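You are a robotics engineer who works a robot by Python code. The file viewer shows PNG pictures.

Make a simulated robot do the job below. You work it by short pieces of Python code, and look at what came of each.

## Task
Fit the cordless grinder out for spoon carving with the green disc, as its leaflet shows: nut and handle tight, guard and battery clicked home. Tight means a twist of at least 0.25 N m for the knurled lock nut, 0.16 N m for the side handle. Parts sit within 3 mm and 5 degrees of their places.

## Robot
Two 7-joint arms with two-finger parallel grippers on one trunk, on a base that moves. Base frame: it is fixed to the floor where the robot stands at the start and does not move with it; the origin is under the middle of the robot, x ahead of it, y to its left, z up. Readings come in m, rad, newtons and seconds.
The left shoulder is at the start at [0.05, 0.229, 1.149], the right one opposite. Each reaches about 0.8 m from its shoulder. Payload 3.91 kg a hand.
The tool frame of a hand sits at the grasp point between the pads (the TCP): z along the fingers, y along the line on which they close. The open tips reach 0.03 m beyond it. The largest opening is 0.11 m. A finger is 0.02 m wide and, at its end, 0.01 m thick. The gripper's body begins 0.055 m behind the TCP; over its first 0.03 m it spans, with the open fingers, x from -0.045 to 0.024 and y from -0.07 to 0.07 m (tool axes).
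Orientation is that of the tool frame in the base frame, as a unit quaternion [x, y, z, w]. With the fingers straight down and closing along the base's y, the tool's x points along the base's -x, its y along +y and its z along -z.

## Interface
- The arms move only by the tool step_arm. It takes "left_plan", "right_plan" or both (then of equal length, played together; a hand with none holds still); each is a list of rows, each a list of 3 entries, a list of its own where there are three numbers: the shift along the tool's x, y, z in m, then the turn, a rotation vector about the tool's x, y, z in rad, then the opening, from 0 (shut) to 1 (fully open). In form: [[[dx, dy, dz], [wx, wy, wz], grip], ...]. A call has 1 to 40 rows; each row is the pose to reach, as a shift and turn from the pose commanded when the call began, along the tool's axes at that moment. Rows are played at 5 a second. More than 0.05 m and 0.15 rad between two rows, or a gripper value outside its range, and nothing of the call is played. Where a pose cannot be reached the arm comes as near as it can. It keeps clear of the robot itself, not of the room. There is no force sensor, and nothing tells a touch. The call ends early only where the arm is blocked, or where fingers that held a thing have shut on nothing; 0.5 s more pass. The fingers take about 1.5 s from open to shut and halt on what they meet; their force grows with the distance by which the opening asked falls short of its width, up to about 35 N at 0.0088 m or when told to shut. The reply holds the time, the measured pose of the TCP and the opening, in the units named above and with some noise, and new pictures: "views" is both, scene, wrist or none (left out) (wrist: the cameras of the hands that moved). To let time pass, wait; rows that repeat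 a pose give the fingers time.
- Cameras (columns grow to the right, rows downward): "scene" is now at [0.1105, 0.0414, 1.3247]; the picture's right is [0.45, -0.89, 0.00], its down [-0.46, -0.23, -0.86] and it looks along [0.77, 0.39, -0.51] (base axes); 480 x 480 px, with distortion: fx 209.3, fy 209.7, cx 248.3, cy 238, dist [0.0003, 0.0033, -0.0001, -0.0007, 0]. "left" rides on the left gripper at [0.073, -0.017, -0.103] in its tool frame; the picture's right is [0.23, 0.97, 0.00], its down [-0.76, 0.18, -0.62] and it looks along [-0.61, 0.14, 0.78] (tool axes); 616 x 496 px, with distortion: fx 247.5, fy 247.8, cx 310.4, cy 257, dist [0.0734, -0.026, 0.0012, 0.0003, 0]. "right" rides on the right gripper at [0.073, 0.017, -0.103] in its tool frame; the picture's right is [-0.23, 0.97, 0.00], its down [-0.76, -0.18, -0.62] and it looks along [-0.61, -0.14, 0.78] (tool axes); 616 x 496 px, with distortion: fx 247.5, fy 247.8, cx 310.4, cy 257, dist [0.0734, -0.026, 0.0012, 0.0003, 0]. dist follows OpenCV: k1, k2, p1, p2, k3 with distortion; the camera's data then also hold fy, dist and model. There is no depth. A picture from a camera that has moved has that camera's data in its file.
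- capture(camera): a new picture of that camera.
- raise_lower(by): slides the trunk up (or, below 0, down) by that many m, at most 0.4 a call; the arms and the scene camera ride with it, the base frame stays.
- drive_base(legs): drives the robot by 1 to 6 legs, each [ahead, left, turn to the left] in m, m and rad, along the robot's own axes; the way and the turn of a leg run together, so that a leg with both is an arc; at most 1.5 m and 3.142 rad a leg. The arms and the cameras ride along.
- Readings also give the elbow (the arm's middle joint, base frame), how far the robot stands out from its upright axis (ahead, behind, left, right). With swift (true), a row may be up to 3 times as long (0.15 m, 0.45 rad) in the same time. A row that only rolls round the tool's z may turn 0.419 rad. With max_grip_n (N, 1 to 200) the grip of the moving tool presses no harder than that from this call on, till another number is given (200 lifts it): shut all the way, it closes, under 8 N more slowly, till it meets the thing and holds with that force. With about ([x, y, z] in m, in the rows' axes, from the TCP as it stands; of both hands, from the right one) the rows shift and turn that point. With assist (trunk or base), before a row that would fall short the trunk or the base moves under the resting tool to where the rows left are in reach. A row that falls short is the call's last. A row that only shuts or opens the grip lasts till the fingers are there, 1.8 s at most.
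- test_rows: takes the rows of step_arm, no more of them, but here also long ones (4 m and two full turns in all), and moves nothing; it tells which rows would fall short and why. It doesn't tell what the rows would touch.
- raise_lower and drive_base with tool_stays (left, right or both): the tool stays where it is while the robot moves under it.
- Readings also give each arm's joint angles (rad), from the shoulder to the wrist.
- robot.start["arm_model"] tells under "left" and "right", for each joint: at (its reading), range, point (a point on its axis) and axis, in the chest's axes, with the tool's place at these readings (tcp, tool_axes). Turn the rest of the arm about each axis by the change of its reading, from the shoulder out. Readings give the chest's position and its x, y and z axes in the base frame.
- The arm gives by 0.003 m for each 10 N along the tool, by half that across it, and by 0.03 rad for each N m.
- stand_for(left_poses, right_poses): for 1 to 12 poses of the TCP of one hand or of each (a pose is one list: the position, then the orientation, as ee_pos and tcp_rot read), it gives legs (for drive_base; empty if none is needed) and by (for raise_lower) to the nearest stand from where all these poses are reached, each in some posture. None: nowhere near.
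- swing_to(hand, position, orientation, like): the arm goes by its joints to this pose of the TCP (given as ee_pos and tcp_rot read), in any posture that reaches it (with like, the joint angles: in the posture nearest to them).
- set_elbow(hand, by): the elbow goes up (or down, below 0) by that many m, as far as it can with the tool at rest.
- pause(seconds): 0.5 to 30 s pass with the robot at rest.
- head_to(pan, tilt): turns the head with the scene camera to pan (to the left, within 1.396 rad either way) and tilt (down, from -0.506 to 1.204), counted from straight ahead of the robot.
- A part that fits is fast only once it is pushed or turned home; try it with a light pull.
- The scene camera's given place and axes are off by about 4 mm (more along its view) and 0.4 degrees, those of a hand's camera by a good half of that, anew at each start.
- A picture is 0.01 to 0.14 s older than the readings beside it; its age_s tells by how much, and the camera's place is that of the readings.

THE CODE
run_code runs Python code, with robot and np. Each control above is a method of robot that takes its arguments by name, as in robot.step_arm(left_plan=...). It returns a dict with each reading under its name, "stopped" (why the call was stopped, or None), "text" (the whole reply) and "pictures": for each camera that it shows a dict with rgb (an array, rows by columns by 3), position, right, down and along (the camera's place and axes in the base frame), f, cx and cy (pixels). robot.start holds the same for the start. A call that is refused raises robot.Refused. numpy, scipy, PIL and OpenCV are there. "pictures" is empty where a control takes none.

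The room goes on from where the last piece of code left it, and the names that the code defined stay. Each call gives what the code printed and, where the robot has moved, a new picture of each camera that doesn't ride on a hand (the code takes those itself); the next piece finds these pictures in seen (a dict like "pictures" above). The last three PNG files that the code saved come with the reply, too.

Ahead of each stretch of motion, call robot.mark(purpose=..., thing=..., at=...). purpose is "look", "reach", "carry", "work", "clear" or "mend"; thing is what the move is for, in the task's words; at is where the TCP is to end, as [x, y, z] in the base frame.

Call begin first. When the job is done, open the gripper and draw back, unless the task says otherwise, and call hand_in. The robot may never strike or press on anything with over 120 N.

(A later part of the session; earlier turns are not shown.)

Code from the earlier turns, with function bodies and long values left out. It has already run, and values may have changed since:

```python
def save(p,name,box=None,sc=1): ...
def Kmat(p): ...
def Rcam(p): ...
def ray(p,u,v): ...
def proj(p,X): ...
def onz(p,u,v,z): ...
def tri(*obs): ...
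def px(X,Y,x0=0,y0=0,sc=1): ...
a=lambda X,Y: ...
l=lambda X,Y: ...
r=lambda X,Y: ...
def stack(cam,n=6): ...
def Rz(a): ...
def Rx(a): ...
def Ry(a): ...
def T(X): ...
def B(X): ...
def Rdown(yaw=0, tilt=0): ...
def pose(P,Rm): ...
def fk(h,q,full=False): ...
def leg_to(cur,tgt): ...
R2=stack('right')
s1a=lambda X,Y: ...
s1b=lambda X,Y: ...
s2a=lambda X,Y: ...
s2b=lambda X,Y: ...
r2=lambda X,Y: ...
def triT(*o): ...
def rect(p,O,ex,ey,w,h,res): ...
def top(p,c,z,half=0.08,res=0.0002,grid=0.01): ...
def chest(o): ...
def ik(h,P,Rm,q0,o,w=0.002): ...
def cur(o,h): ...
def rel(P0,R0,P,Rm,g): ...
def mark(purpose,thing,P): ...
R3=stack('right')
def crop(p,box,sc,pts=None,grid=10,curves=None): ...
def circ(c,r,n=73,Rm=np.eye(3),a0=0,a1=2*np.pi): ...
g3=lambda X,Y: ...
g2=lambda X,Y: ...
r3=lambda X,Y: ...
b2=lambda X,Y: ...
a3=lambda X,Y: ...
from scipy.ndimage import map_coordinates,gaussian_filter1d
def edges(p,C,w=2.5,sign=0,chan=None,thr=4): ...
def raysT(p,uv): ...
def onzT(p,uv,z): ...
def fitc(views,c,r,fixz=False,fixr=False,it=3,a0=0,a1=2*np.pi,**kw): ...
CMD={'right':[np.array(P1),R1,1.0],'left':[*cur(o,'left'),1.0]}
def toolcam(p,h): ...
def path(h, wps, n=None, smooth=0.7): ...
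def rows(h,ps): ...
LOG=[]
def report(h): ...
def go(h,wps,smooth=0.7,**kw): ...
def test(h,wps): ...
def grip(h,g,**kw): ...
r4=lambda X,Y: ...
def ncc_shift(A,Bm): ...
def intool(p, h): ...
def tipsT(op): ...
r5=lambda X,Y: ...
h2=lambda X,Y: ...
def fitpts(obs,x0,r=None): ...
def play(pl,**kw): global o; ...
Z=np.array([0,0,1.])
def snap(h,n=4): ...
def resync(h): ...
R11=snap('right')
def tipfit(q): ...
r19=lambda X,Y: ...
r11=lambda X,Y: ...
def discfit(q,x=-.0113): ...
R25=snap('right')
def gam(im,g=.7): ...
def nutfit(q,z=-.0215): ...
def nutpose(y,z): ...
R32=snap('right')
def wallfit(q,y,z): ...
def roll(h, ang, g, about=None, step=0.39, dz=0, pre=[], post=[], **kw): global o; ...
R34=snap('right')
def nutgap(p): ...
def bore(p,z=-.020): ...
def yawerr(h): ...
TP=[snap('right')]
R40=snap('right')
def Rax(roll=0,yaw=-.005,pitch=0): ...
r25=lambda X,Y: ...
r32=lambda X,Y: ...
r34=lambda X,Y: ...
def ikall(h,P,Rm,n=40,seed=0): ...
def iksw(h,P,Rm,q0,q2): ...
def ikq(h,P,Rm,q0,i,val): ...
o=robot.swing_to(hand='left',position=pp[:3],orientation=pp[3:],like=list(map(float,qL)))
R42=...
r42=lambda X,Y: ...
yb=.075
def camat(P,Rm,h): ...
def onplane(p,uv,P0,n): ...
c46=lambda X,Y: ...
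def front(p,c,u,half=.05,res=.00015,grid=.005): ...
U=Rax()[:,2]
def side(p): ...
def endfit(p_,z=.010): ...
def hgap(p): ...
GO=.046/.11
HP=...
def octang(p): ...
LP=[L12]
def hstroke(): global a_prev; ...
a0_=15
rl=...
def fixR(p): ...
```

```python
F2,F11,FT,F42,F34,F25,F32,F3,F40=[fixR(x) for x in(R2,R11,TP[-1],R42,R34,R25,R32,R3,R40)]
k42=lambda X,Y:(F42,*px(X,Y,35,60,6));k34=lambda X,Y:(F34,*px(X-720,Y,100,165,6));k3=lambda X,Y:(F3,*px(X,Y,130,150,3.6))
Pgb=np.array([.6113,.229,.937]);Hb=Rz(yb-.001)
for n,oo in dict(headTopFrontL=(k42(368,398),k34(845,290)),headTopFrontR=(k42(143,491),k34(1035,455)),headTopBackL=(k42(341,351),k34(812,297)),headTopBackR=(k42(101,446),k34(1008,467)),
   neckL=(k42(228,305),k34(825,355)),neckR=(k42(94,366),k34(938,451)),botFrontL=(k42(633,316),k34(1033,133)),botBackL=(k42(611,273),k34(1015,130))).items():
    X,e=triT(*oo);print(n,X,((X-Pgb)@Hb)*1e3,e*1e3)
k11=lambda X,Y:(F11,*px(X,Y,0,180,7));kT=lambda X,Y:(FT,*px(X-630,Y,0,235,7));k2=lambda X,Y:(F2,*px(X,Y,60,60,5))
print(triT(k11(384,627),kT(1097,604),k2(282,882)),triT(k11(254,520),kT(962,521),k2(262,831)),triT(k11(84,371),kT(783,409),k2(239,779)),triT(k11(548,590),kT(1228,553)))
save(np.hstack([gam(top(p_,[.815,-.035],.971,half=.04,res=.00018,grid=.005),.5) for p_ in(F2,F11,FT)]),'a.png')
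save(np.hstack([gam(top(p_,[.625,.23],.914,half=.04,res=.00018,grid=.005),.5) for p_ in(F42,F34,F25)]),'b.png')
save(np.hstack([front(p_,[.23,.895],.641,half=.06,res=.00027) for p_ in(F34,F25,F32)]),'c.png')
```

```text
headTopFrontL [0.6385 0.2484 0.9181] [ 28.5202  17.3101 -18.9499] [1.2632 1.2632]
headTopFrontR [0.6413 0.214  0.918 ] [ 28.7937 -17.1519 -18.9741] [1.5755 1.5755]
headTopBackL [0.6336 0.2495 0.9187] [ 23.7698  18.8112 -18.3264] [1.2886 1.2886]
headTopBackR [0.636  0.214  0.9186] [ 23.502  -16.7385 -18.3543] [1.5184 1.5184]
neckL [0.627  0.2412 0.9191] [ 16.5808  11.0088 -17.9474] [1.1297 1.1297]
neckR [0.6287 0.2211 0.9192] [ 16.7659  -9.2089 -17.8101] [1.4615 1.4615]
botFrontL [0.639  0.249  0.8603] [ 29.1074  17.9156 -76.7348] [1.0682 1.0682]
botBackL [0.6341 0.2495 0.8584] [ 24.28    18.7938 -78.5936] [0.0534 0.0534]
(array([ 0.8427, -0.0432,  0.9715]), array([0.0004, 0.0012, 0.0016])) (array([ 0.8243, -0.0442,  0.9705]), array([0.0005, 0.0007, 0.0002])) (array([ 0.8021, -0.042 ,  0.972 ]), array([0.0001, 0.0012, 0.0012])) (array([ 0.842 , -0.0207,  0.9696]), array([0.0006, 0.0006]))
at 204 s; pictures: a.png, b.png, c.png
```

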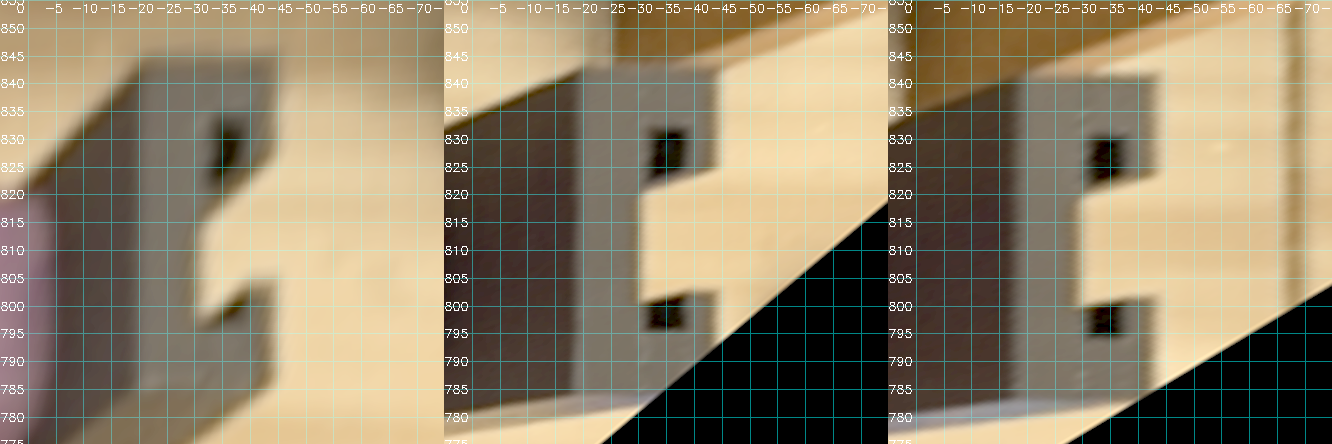

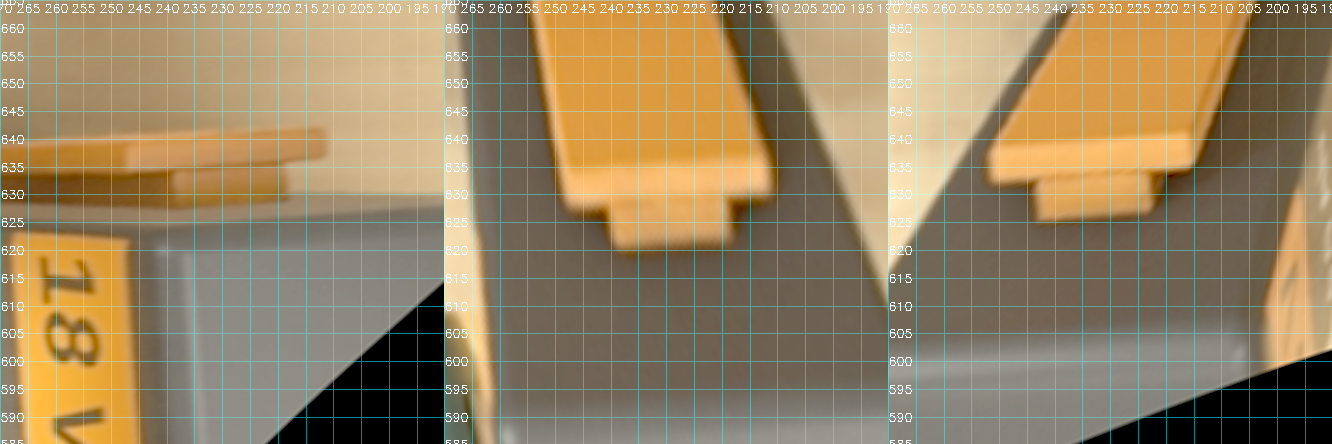

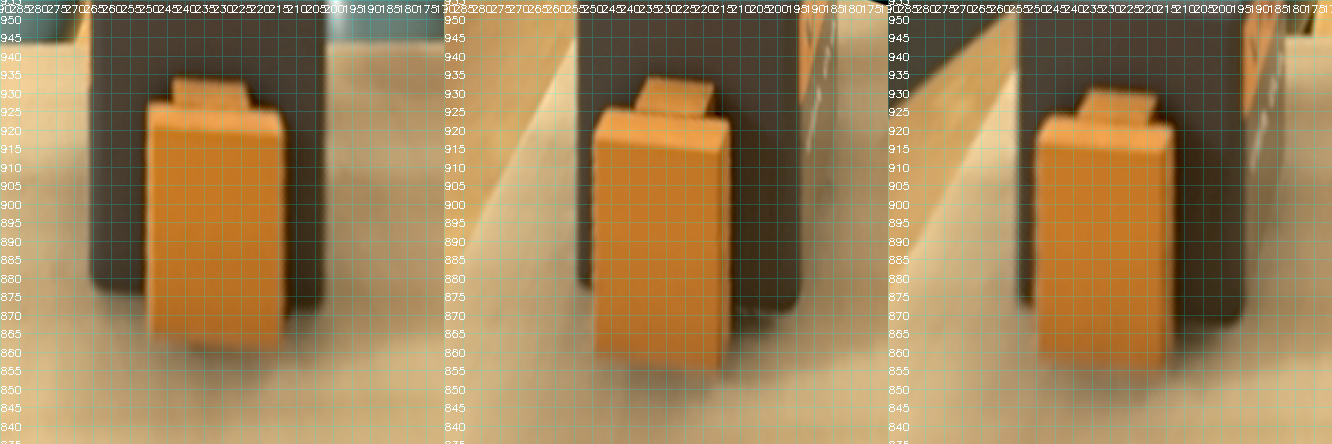

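```python
PLc,RLc,_=CMD['left'];PLend=np.array([.60,.43,1.03])
mark('clear','side handle',PLend)
grip('left',.064/.11)
ys=1.565;Rs=Rdown(ys);PS=np.array([.8139,-.136,1.051])
wl=[(PLc-RLc[:,0]*.05-U*.012,None,None,.02),(PLend,Rax(.9),.8,.035)]
wr=[([.72,-.08,1.05],Rdown(.9),0,.035),(PS,Rs,0,.03)]
n=max(len(path('left',wl,smooth=1)),len(path('right',wr,smooth=1)));pl=path('left',wl,n,1);pr=path('right',wr,n,1)
t=robot.test_rows(right_plan=rows('right',pr),left_plan=rows('left',pl));print(n,t['text'])
if 'every row' in t['text']:
    mark('carry','battery',[.8139,-.0602,.989])
    play({'left':pl,'right':pr})
    R50=snap('right');q50=intool(R50,'right');save(R50,'a.png',sc=2)
    save(gam(top(q50,[.1,0],.971-1.051,half=.05,res=.00009,grid=.005),.5)[300:800],'b.png')
    save(gam(top(q50,[-.01,0],.005,half=.05,res=.00009,grid=.005),.5),'c.png')
```

```text
left cmd [0.6757 0.2136 0.9254] read-cmd mm [ 0.3231  0.3589 -1.5   ] cam-cmd mm [-1.6487 -0.6434 -1.7006] rot err [ 0.0006 -0.0037  0.0032] [ 0.0019 -0.0027  0.0028] open 0.0643 q [1.546, -0.115, -2.337, 1.855, -0.183, -1.702, -2.698] chest z 1.1468
12 every row is in reach
left cmd [0.6  0.43 1.03] read-cmd mm [ 0.3722 -0.625  -0.5   ] cam-cmd mm [-0.3362  0.5902 -1.116 ] rot err [-0.0012 -0.0002 -0.0015] [ 0.0007 -0.0033 -0.0014] open 0.0875 q [1.625, 1.009, -2.161, 2.45, -0.574, -1.187, -2.08] chest z 1.1428
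right cmd [ 0.8139 -0.136   1.051 ] read-cmd mm [-0.0956 -0.4257  0.6   ] cam-cmd mm [-0.1201  0.5527 -0.8389] rot err [ 0.0028 -0.0006 -0.0022] [ 0.0018 -0.0015 -0.0039] open 0.0699 q [1.662, 1.244, -1.377, 1.491, 1.58, -1.848, -0.965] chest z 1.1428
at 208 s; pictures: scene, a.png, b.png, c.png
```

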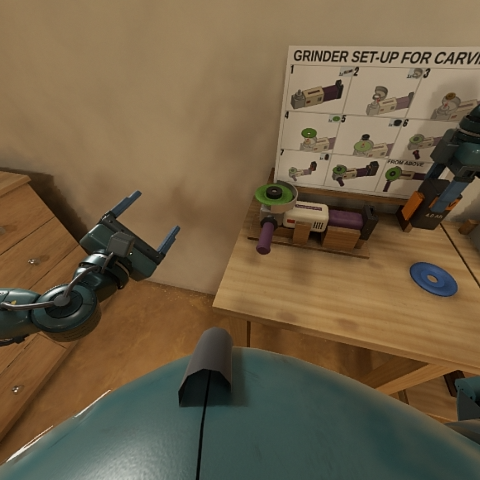

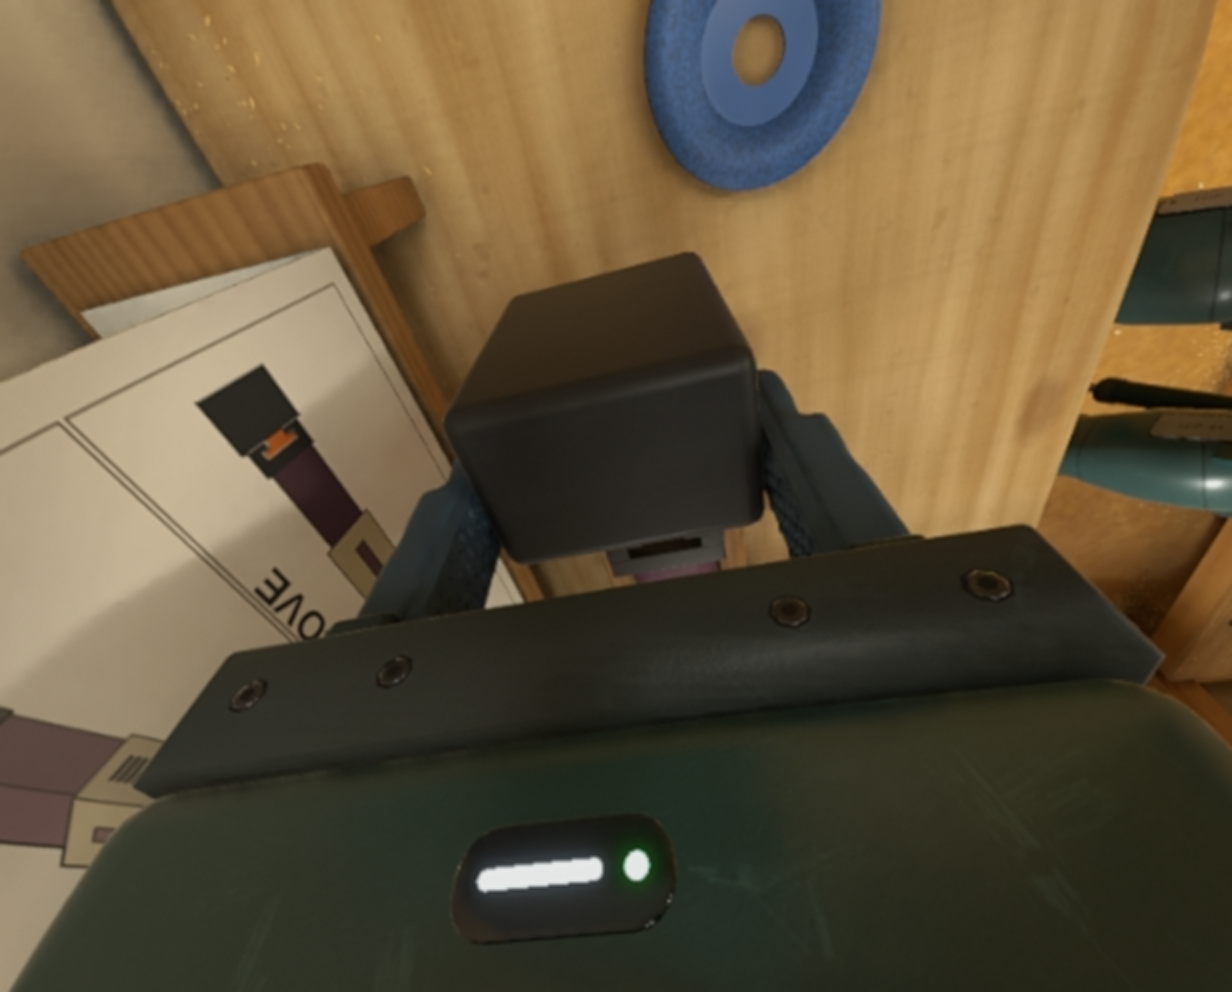

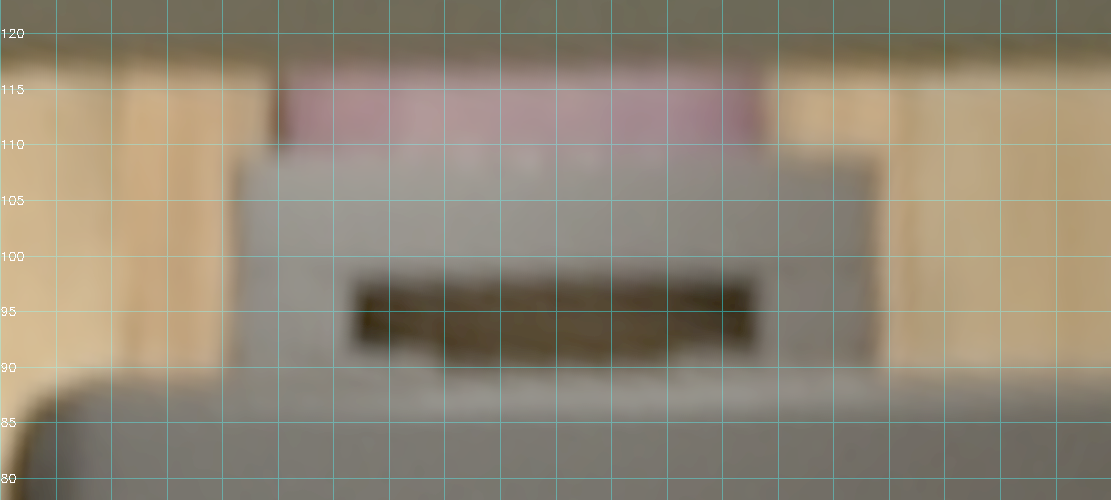

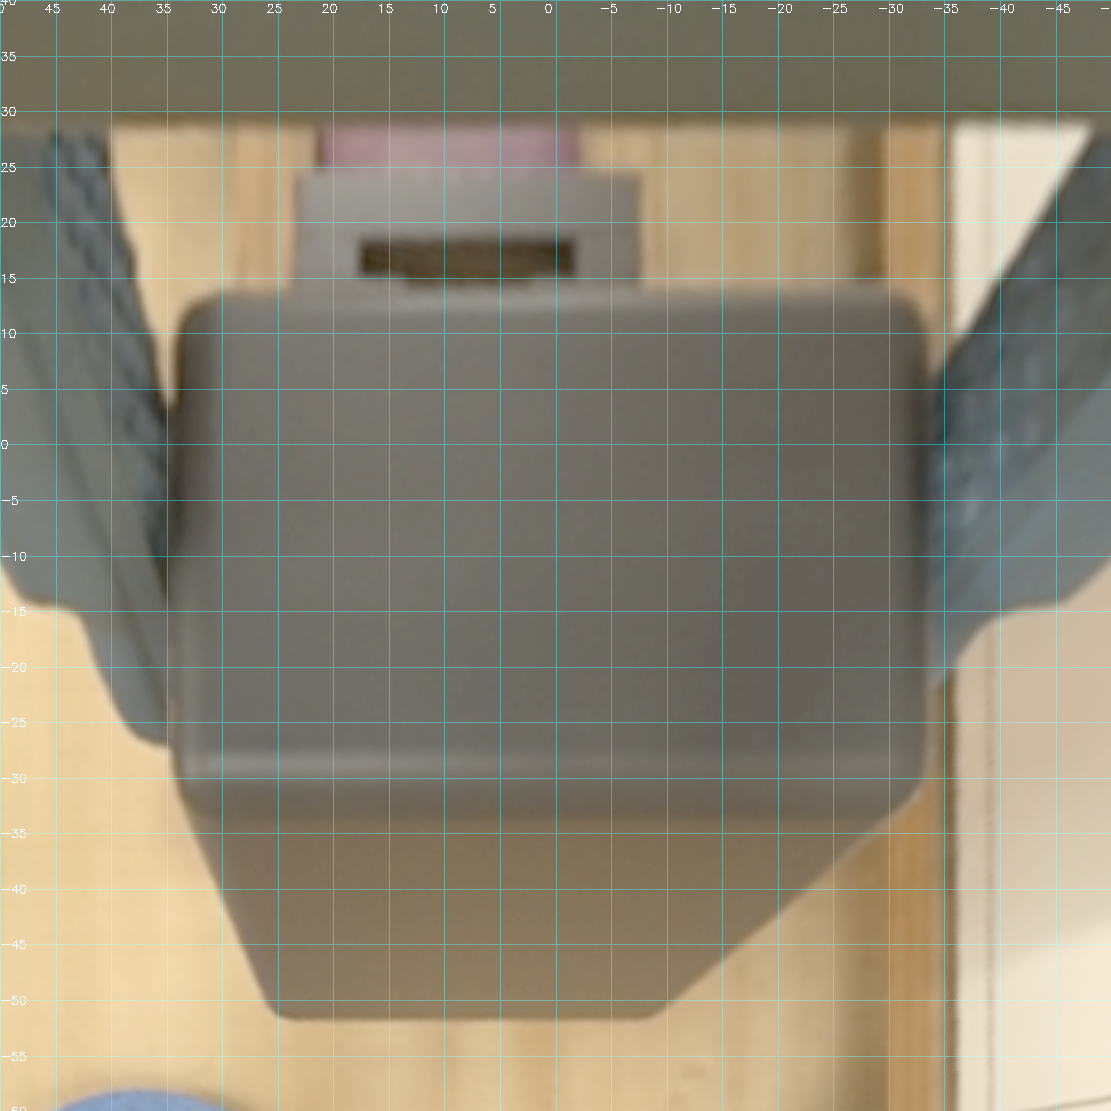

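```python
PS2=np.array([.8145,-.0640,1.0505])
go('right',[([.8144,-.076,1.0525],Rs,0,.018),([.8145,-.067,1.052],Rs,0,.005),(PS2,Rs,0,.002)])
R51=snap('right');q51=intool(R51,'right');save(R51,'a.png',sc=2)
save(gam(top(q51,[-.01,0],.005,half=.05,res=.00009,grid=.005),.5),'c.png')
S8=stack('scene');save(gam(crop(S8,(340,150,430,250),10)),'b.png')
```

```text
right cmd [ 0.8145 -0.064   1.0505] read-cmd mm [-0.6523 -0.4927 -0.3   ] cam-cmd mm [-0.0574 -1.4978  0.2859] rot err [ 0.0011 -0.0017  0.0022] [0.0027 0.0005 0.0039] open 0.0699 q [1.641, 1.107, -1.358, 1.524, 1.592, -1.843, -0.799] chest z 1.1428
at 210 s; pictures: scene, a.png, c.png, b.png
```

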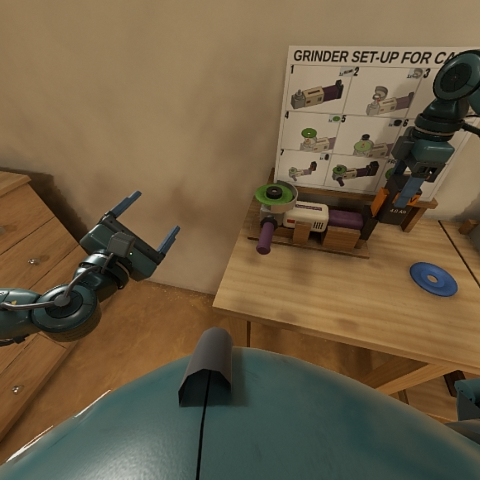

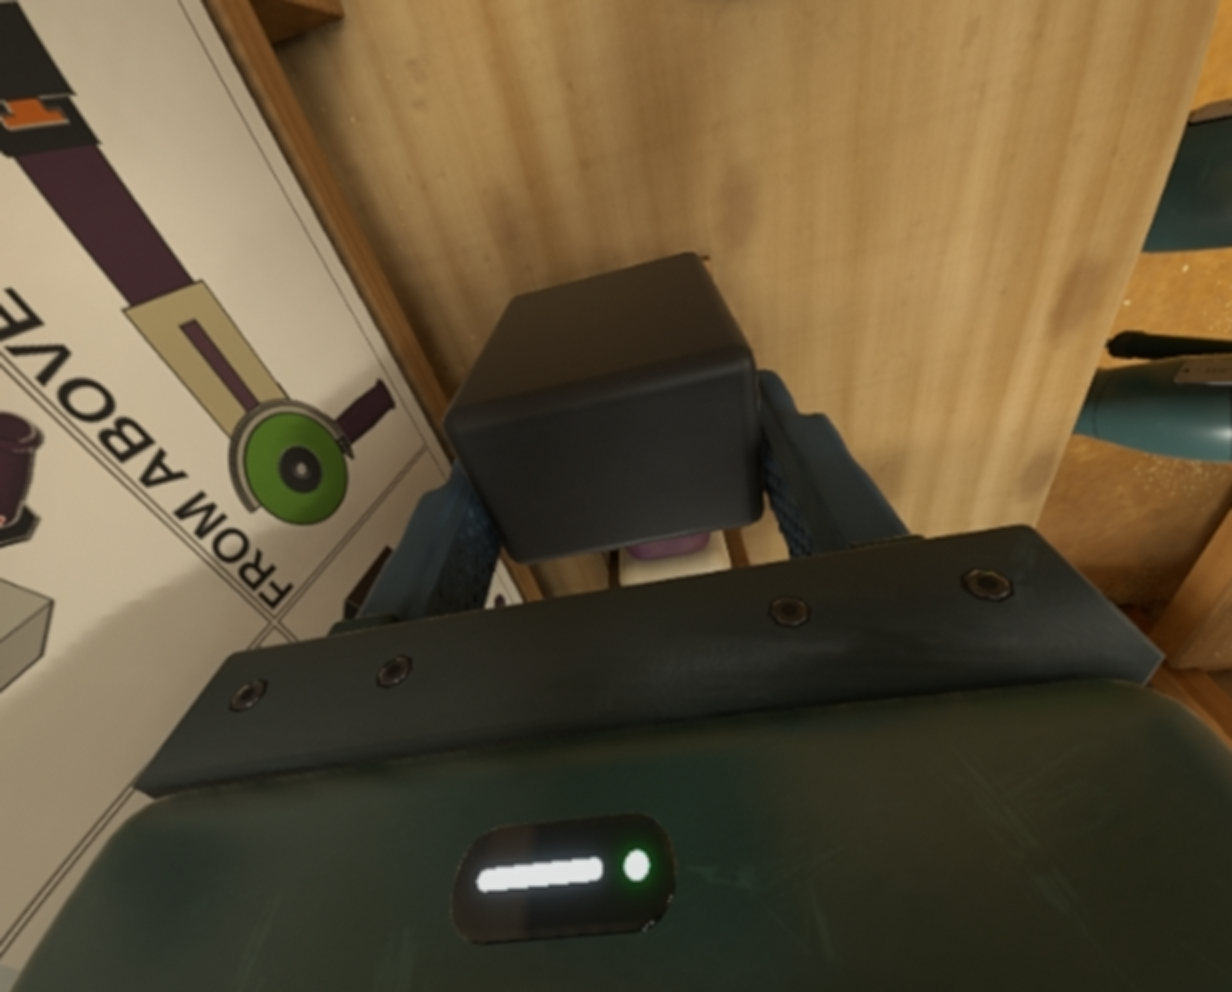

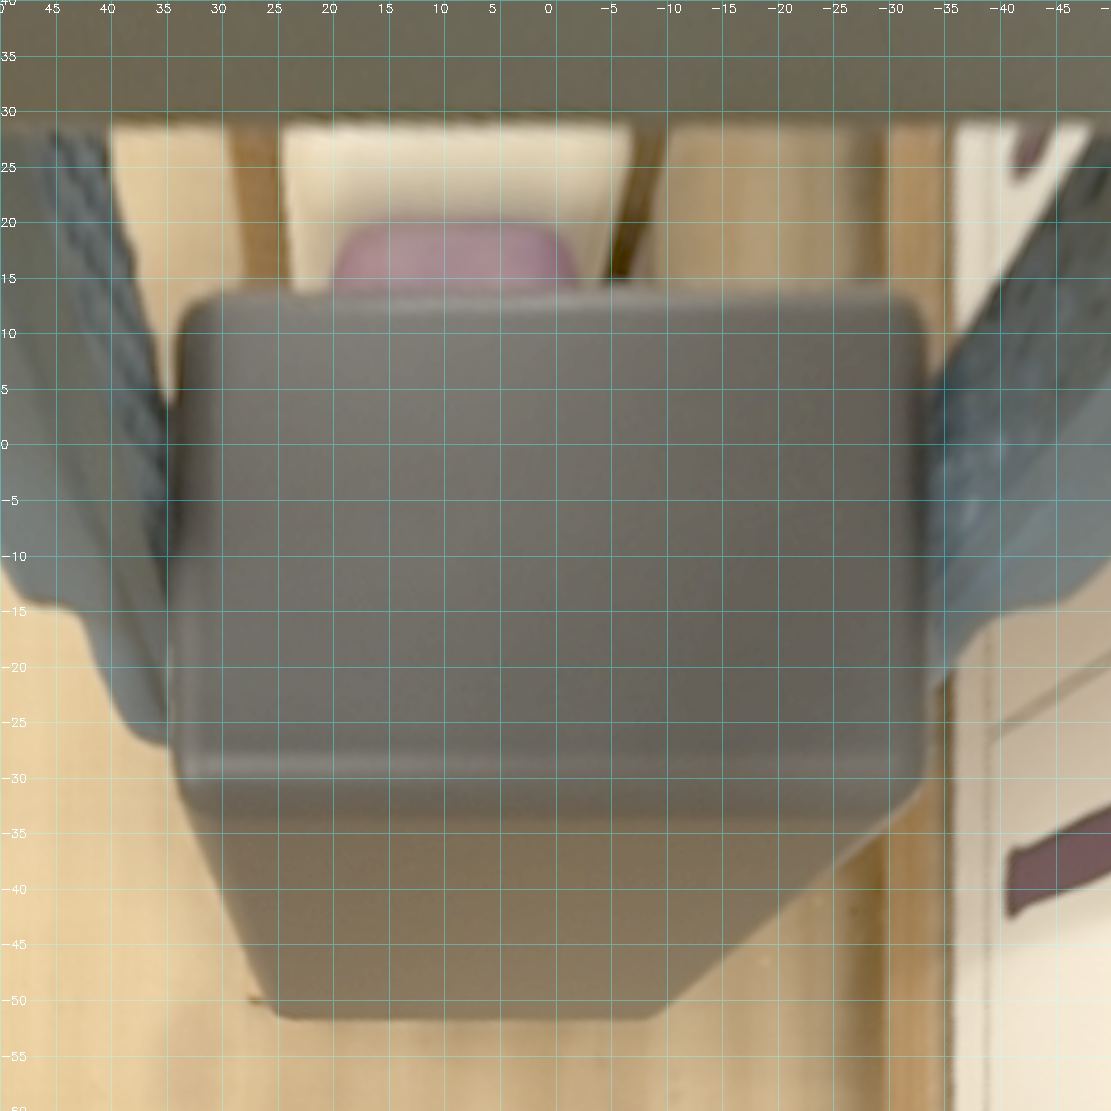

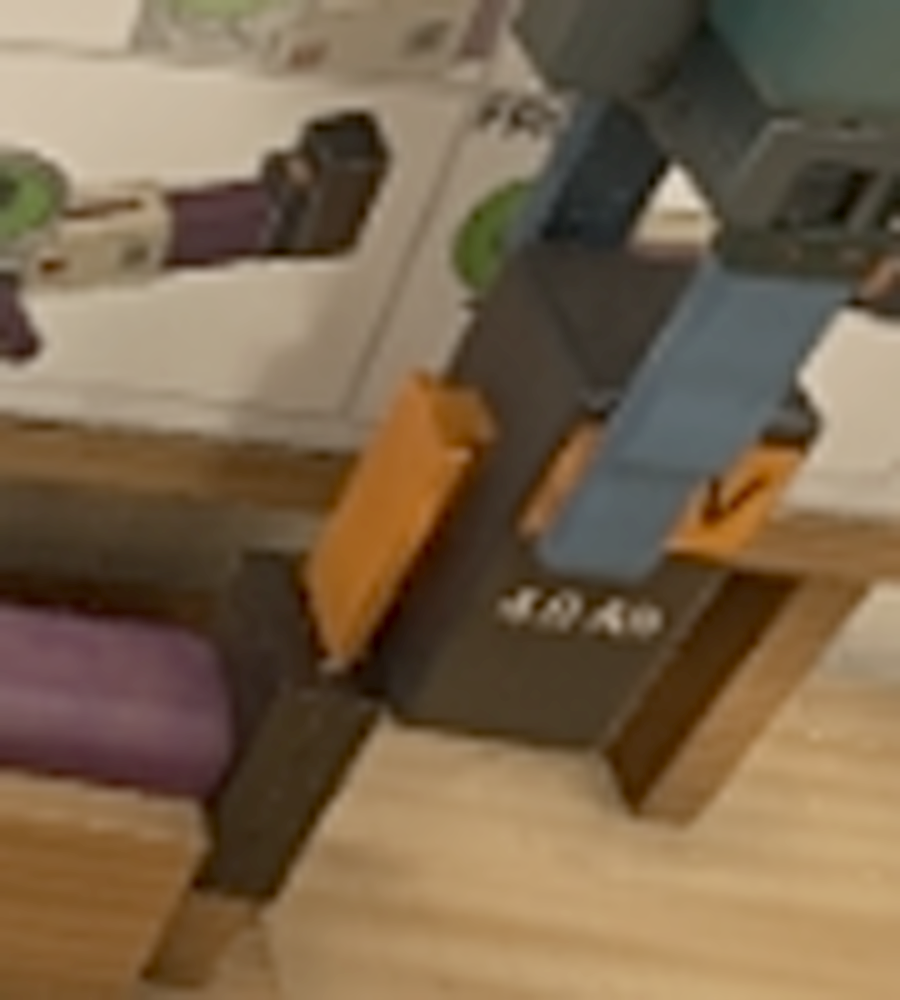

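```python
PS3=np.array([.8150,-.0640,1.0440])
go('right',[([.8150,-.0640,1.0495],Rs,0,.002),(PS3,Rs,0,.002)])
R52=snap('right');q52=intool(R52,'right')
save(gam(top(q52,[-.01,0],.005,half=.05,res=.00009,grid=.005),.5),'c.png')
S9=stack('scene');save(np.hstack([gam(crop(x,(350,180,410,250),10)) for x in(S8,S9)]),'b.png')
```

```text
right cmd [ 0.815 -0.064  1.044] read-cmd mm [-0.2796 -1.4562 -0.6   ] cam-cmd mm [ 0.3964 -0.2445 -0.9478] rot err [ 0.0011 -0.0017  0.0022] [0.0008 0.0004 0.0033] open 0.0699 q [1.66, 1.115, -1.407, 1.531, 1.604, -1.812, -0.799] chest z 1.1433
at 212 s; pictures: scene, c.png, b.png
```

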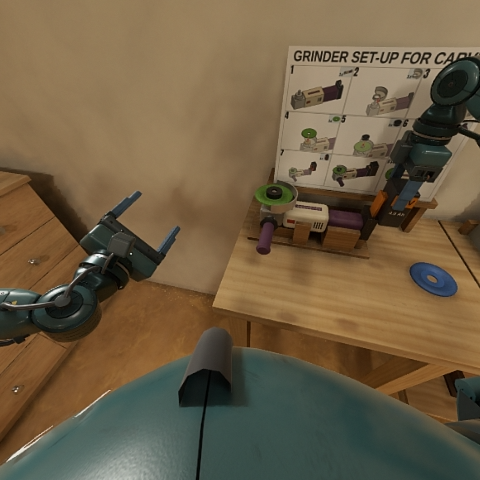

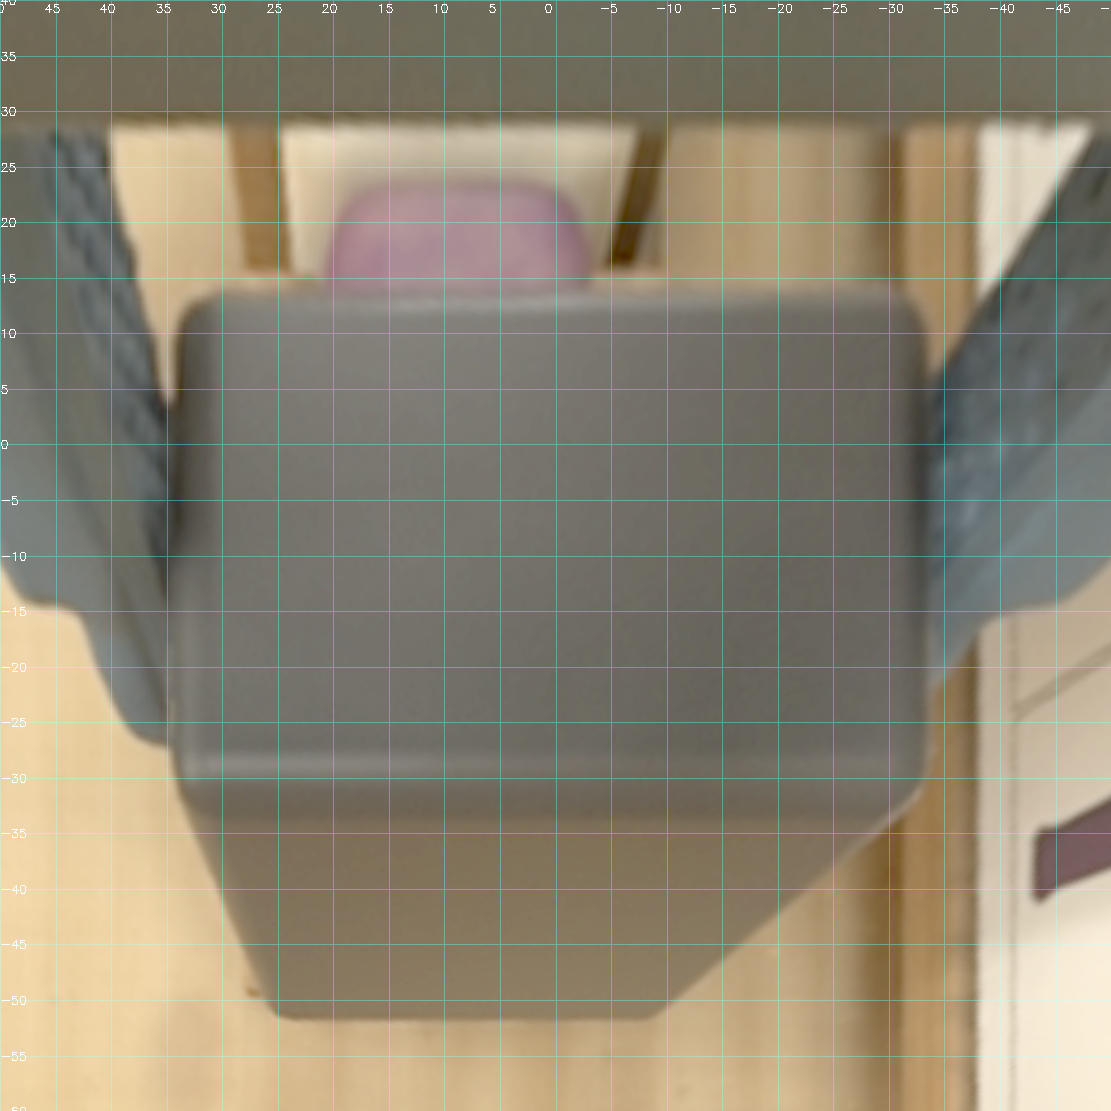

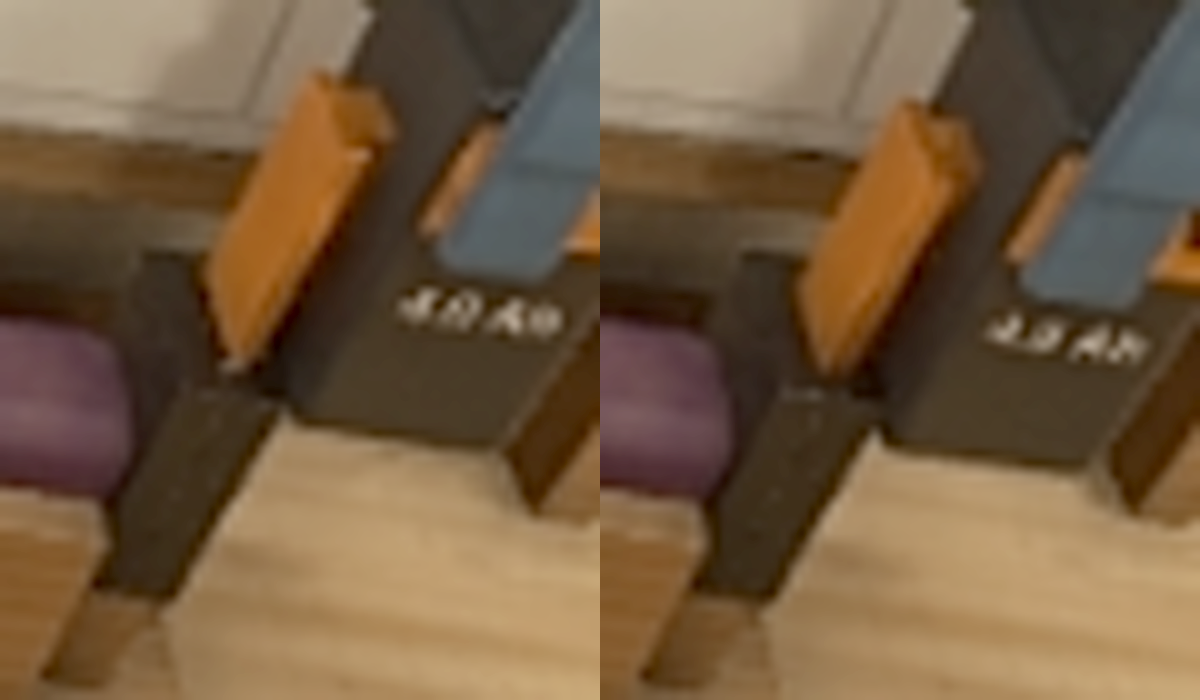

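```python
mark('work','battery',[.815,-.0645,.985])
Pq=np.array([.8150,-.0644,0])
def zerr(): return (LOG[-1][3][2]+LOG[-1][5][2])/2-LOG[-1][1][2]
go('right',[(Pq+Z*1.036,Rs,0,.005)])
if zerr()<.002:
    go('right',[(Pq+Z*.995,Rs,0,.008),(Pq+Z*.985,Rs,0,.004)])
R53=snap('right');q53=intool(R53,'right')
save(gam(top(q53,[-.01,0],.005,half=.05,res=.00012,grid=.005),.5),'c.png')
S10=stack('scene');save(gam(crop(S10,(335,170,425,260),11)),'b.png')
```

```text
right cmd [ 0.815  -0.0644  1.036 ] read-cmd mm [-0.0135 -0.9604 -0.6   ] cam-cmd mm [ 0.1578 -0.3679  0.4423] rot err [0.0017 0.0011 0.0022] [0.0036 0.0011 0.0034] open 0.0699 q [1.644, 1.119, -1.41, 1.532, 1.597, -1.796, -0.803] chest z 1.1433
right cmd [ 0.815  -0.0644  0.985 ] read-cmd mm [-1.4023  1.0198  2.6   ] cam-cmd mm [-1.0825  1.8184  3.4954] rot err [ 0.0011 -0.0017  0.0022] [ 0.002  -0.003   0.0021] open 0.0699 q [1.545, 1.14, -1.429, 1.567, 1.56, -1.686, -0.796] chest z 1.1439
at 215 s; pictures: scene, c.png, b.png
```

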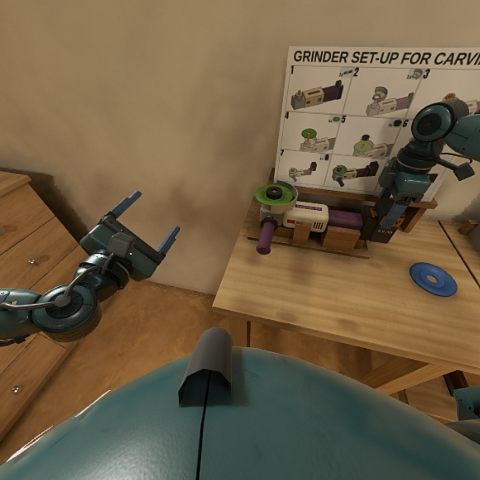

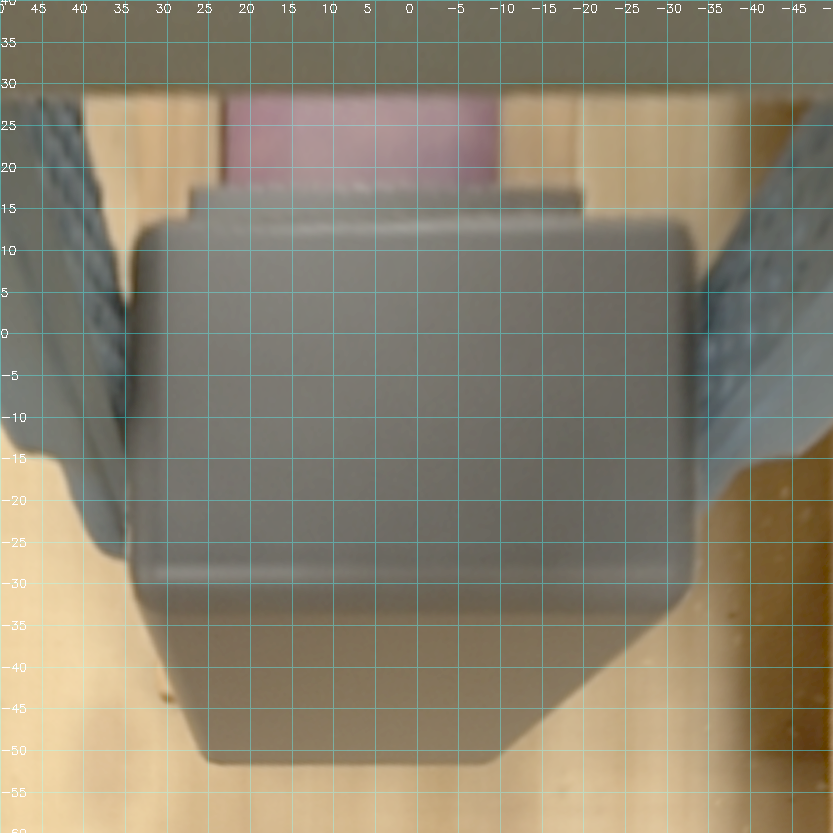

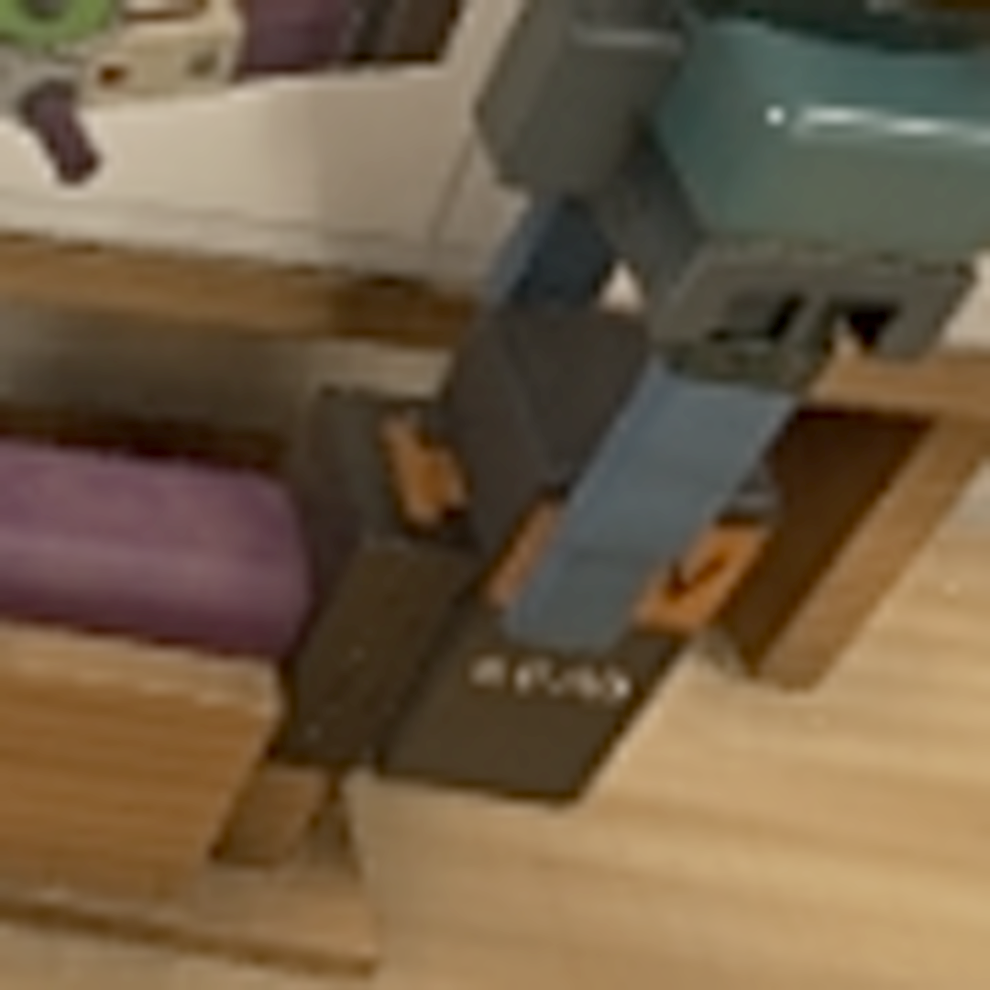

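```python
def footedge(p):
    im=top(intool(p,'right'),[-.01,0],.005,half=.05,res=.0001,grid=0).astype(float).mean(2)
    a_=gaussian_filter1d(im[:,620:680].mean(1),5,order=1);b_=gaussian_filter1d(im[:,740:790].mean(1),5,order=1);c_=gaussian_filter1d(im[:,350:550].mean(1),5,order=1)
    return 40-(130+a_[130:300].argmin())/10,40-(200+b_[200:320].argmin())/10,40-(850+c_[850:980].argmax())/10
Pq=np.array([.8144,-.0637,0])
go('right',[(Pq+Z*.977,Rs,0,.003)])
R54=snap('right');print(footedge(R53),footedge(R54))
S11=stack('scene');save(np.hstack([gam(crop(x,(350,185,410,255),10)) for x in(S10,S11)]),'b.png')
```

```text
right cmd [ 0.8144 -0.0637  0.977 ] read-cmd mm [ 0.8635 -0.1329 10.1   ] cam-cmd mm [0.3274 0.6007 9.8725] rot err [0.    0.    0.005] [ 0.0009 -0.0002  0.0026] open 0.0699 q [1.539, 1.134, -1.428, 1.56, 1.559, -1.686, -0.799] chest z 1.1452
(np.float64(17.5), np.float64(13.899999999999999), np.float64(-51.8)) (np.float64(18.2), np.float64(13.899999999999999), np.float64(-51.900000000000006))
at 216 s; pictures: scene, b.png
```

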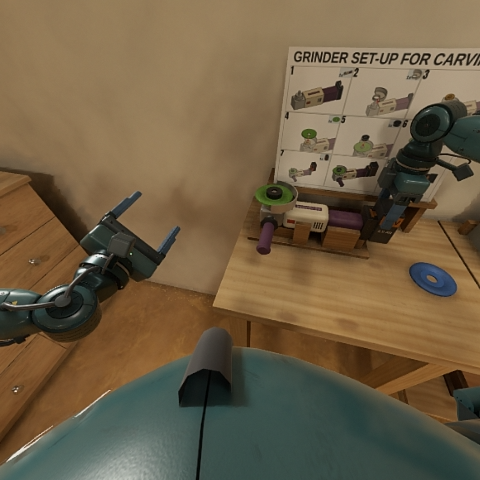

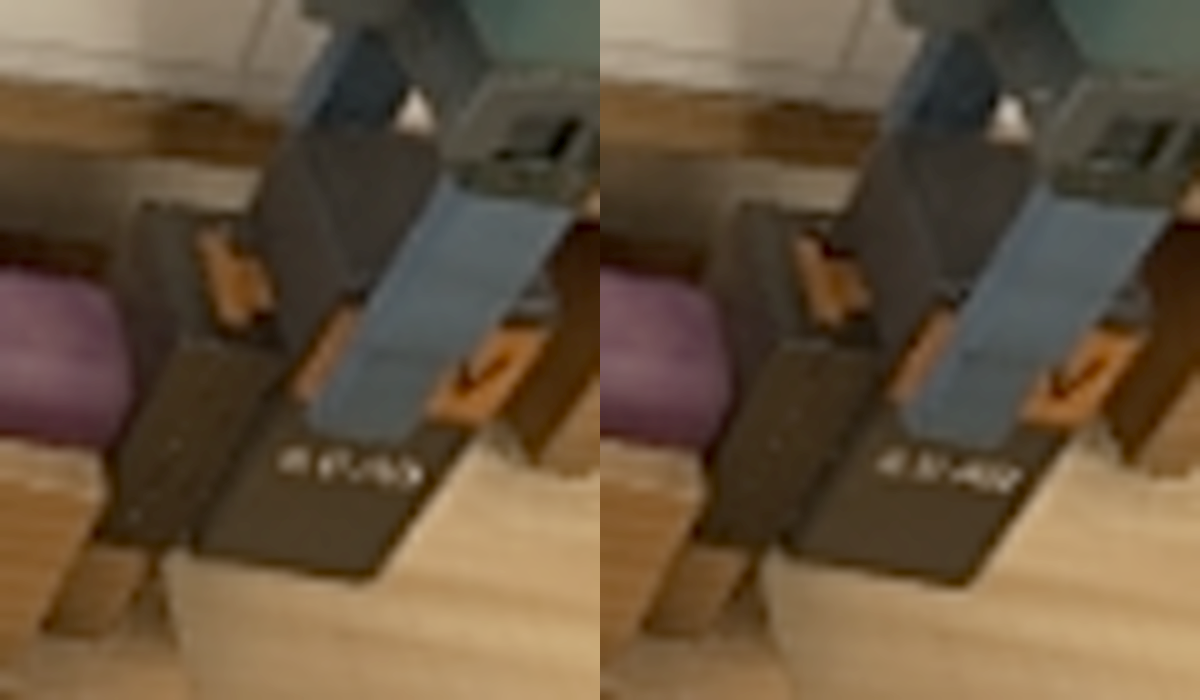

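```python
Pq=np.array([.8148,-.0636,0])
go('right',[(Pq+Z*.9915,Rs,0,.005)])
R55=snap('right');print(footedge(R54),footedge(R55))
```

```text
right cmd [ 0.8148 -0.0636  0.9915] read-cmd mm [-0.0153  1.0978 -1.5   ] cam-cmd mm [-0.3206  0.2358 -2.5424] rot err [-0.0061 -0.0015  0.0022] [-0.0063 -0.0007  0.0022] open 0.0699 q [1.545, 1.134, -1.422, 1.569, 1.555, -1.7, -0.791] chest z 1.1436
(np.float64(18.2), np.float64(13.899999999999999), np.float64(-51.900000000000006)) (np.float64(18.2), np.float64(13.899999999999999), np.float64(-51.900000000000006))
at 218 s; pictures: scene
```

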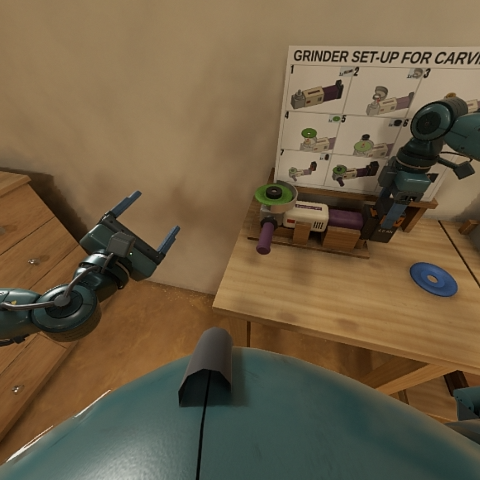

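```python
R55=snap('right');report('right');print(footedge(R55))
save(np.vstack([gam(top(intool(p_,'right'),[-.01,0],.005,half=.055,res=.0001,grid=.005),.5)[130:430] for p_ in(R53,R54,R55)]),'a.png')
S12=stack('scene');save(np.hstack([gam(crop(x,(350,185,410,255),8)) for x in(S10,S11,S12)]),'b.png')
save(np.clip(128+2*(R55['rgb'].astype(int)-R54['rgb']),0,255).astype(np.uint8),'c.png',sc=2)
```

```text
right cmd [ 0.8148 -0.0636  0.9915] read-cmd mm [-0.0153  1.0978 -1.5   ] cam-cmd mm [-0.3206  0.2358 -2.5424] rot err [-0.0061 -0.0015  0.0022] [-0.0063 -0.0007  0.0022] open 0.0699 q [1.545, 1.134, -1.422, 1.569, 1.555, -1.7, -0.791] chest z 1.1436
(np.float64(18.2), np.float64(13.899999999999999), np.float64(-51.900000000000006))
at 218 s; pictures: a.png, b.png, c.png
```

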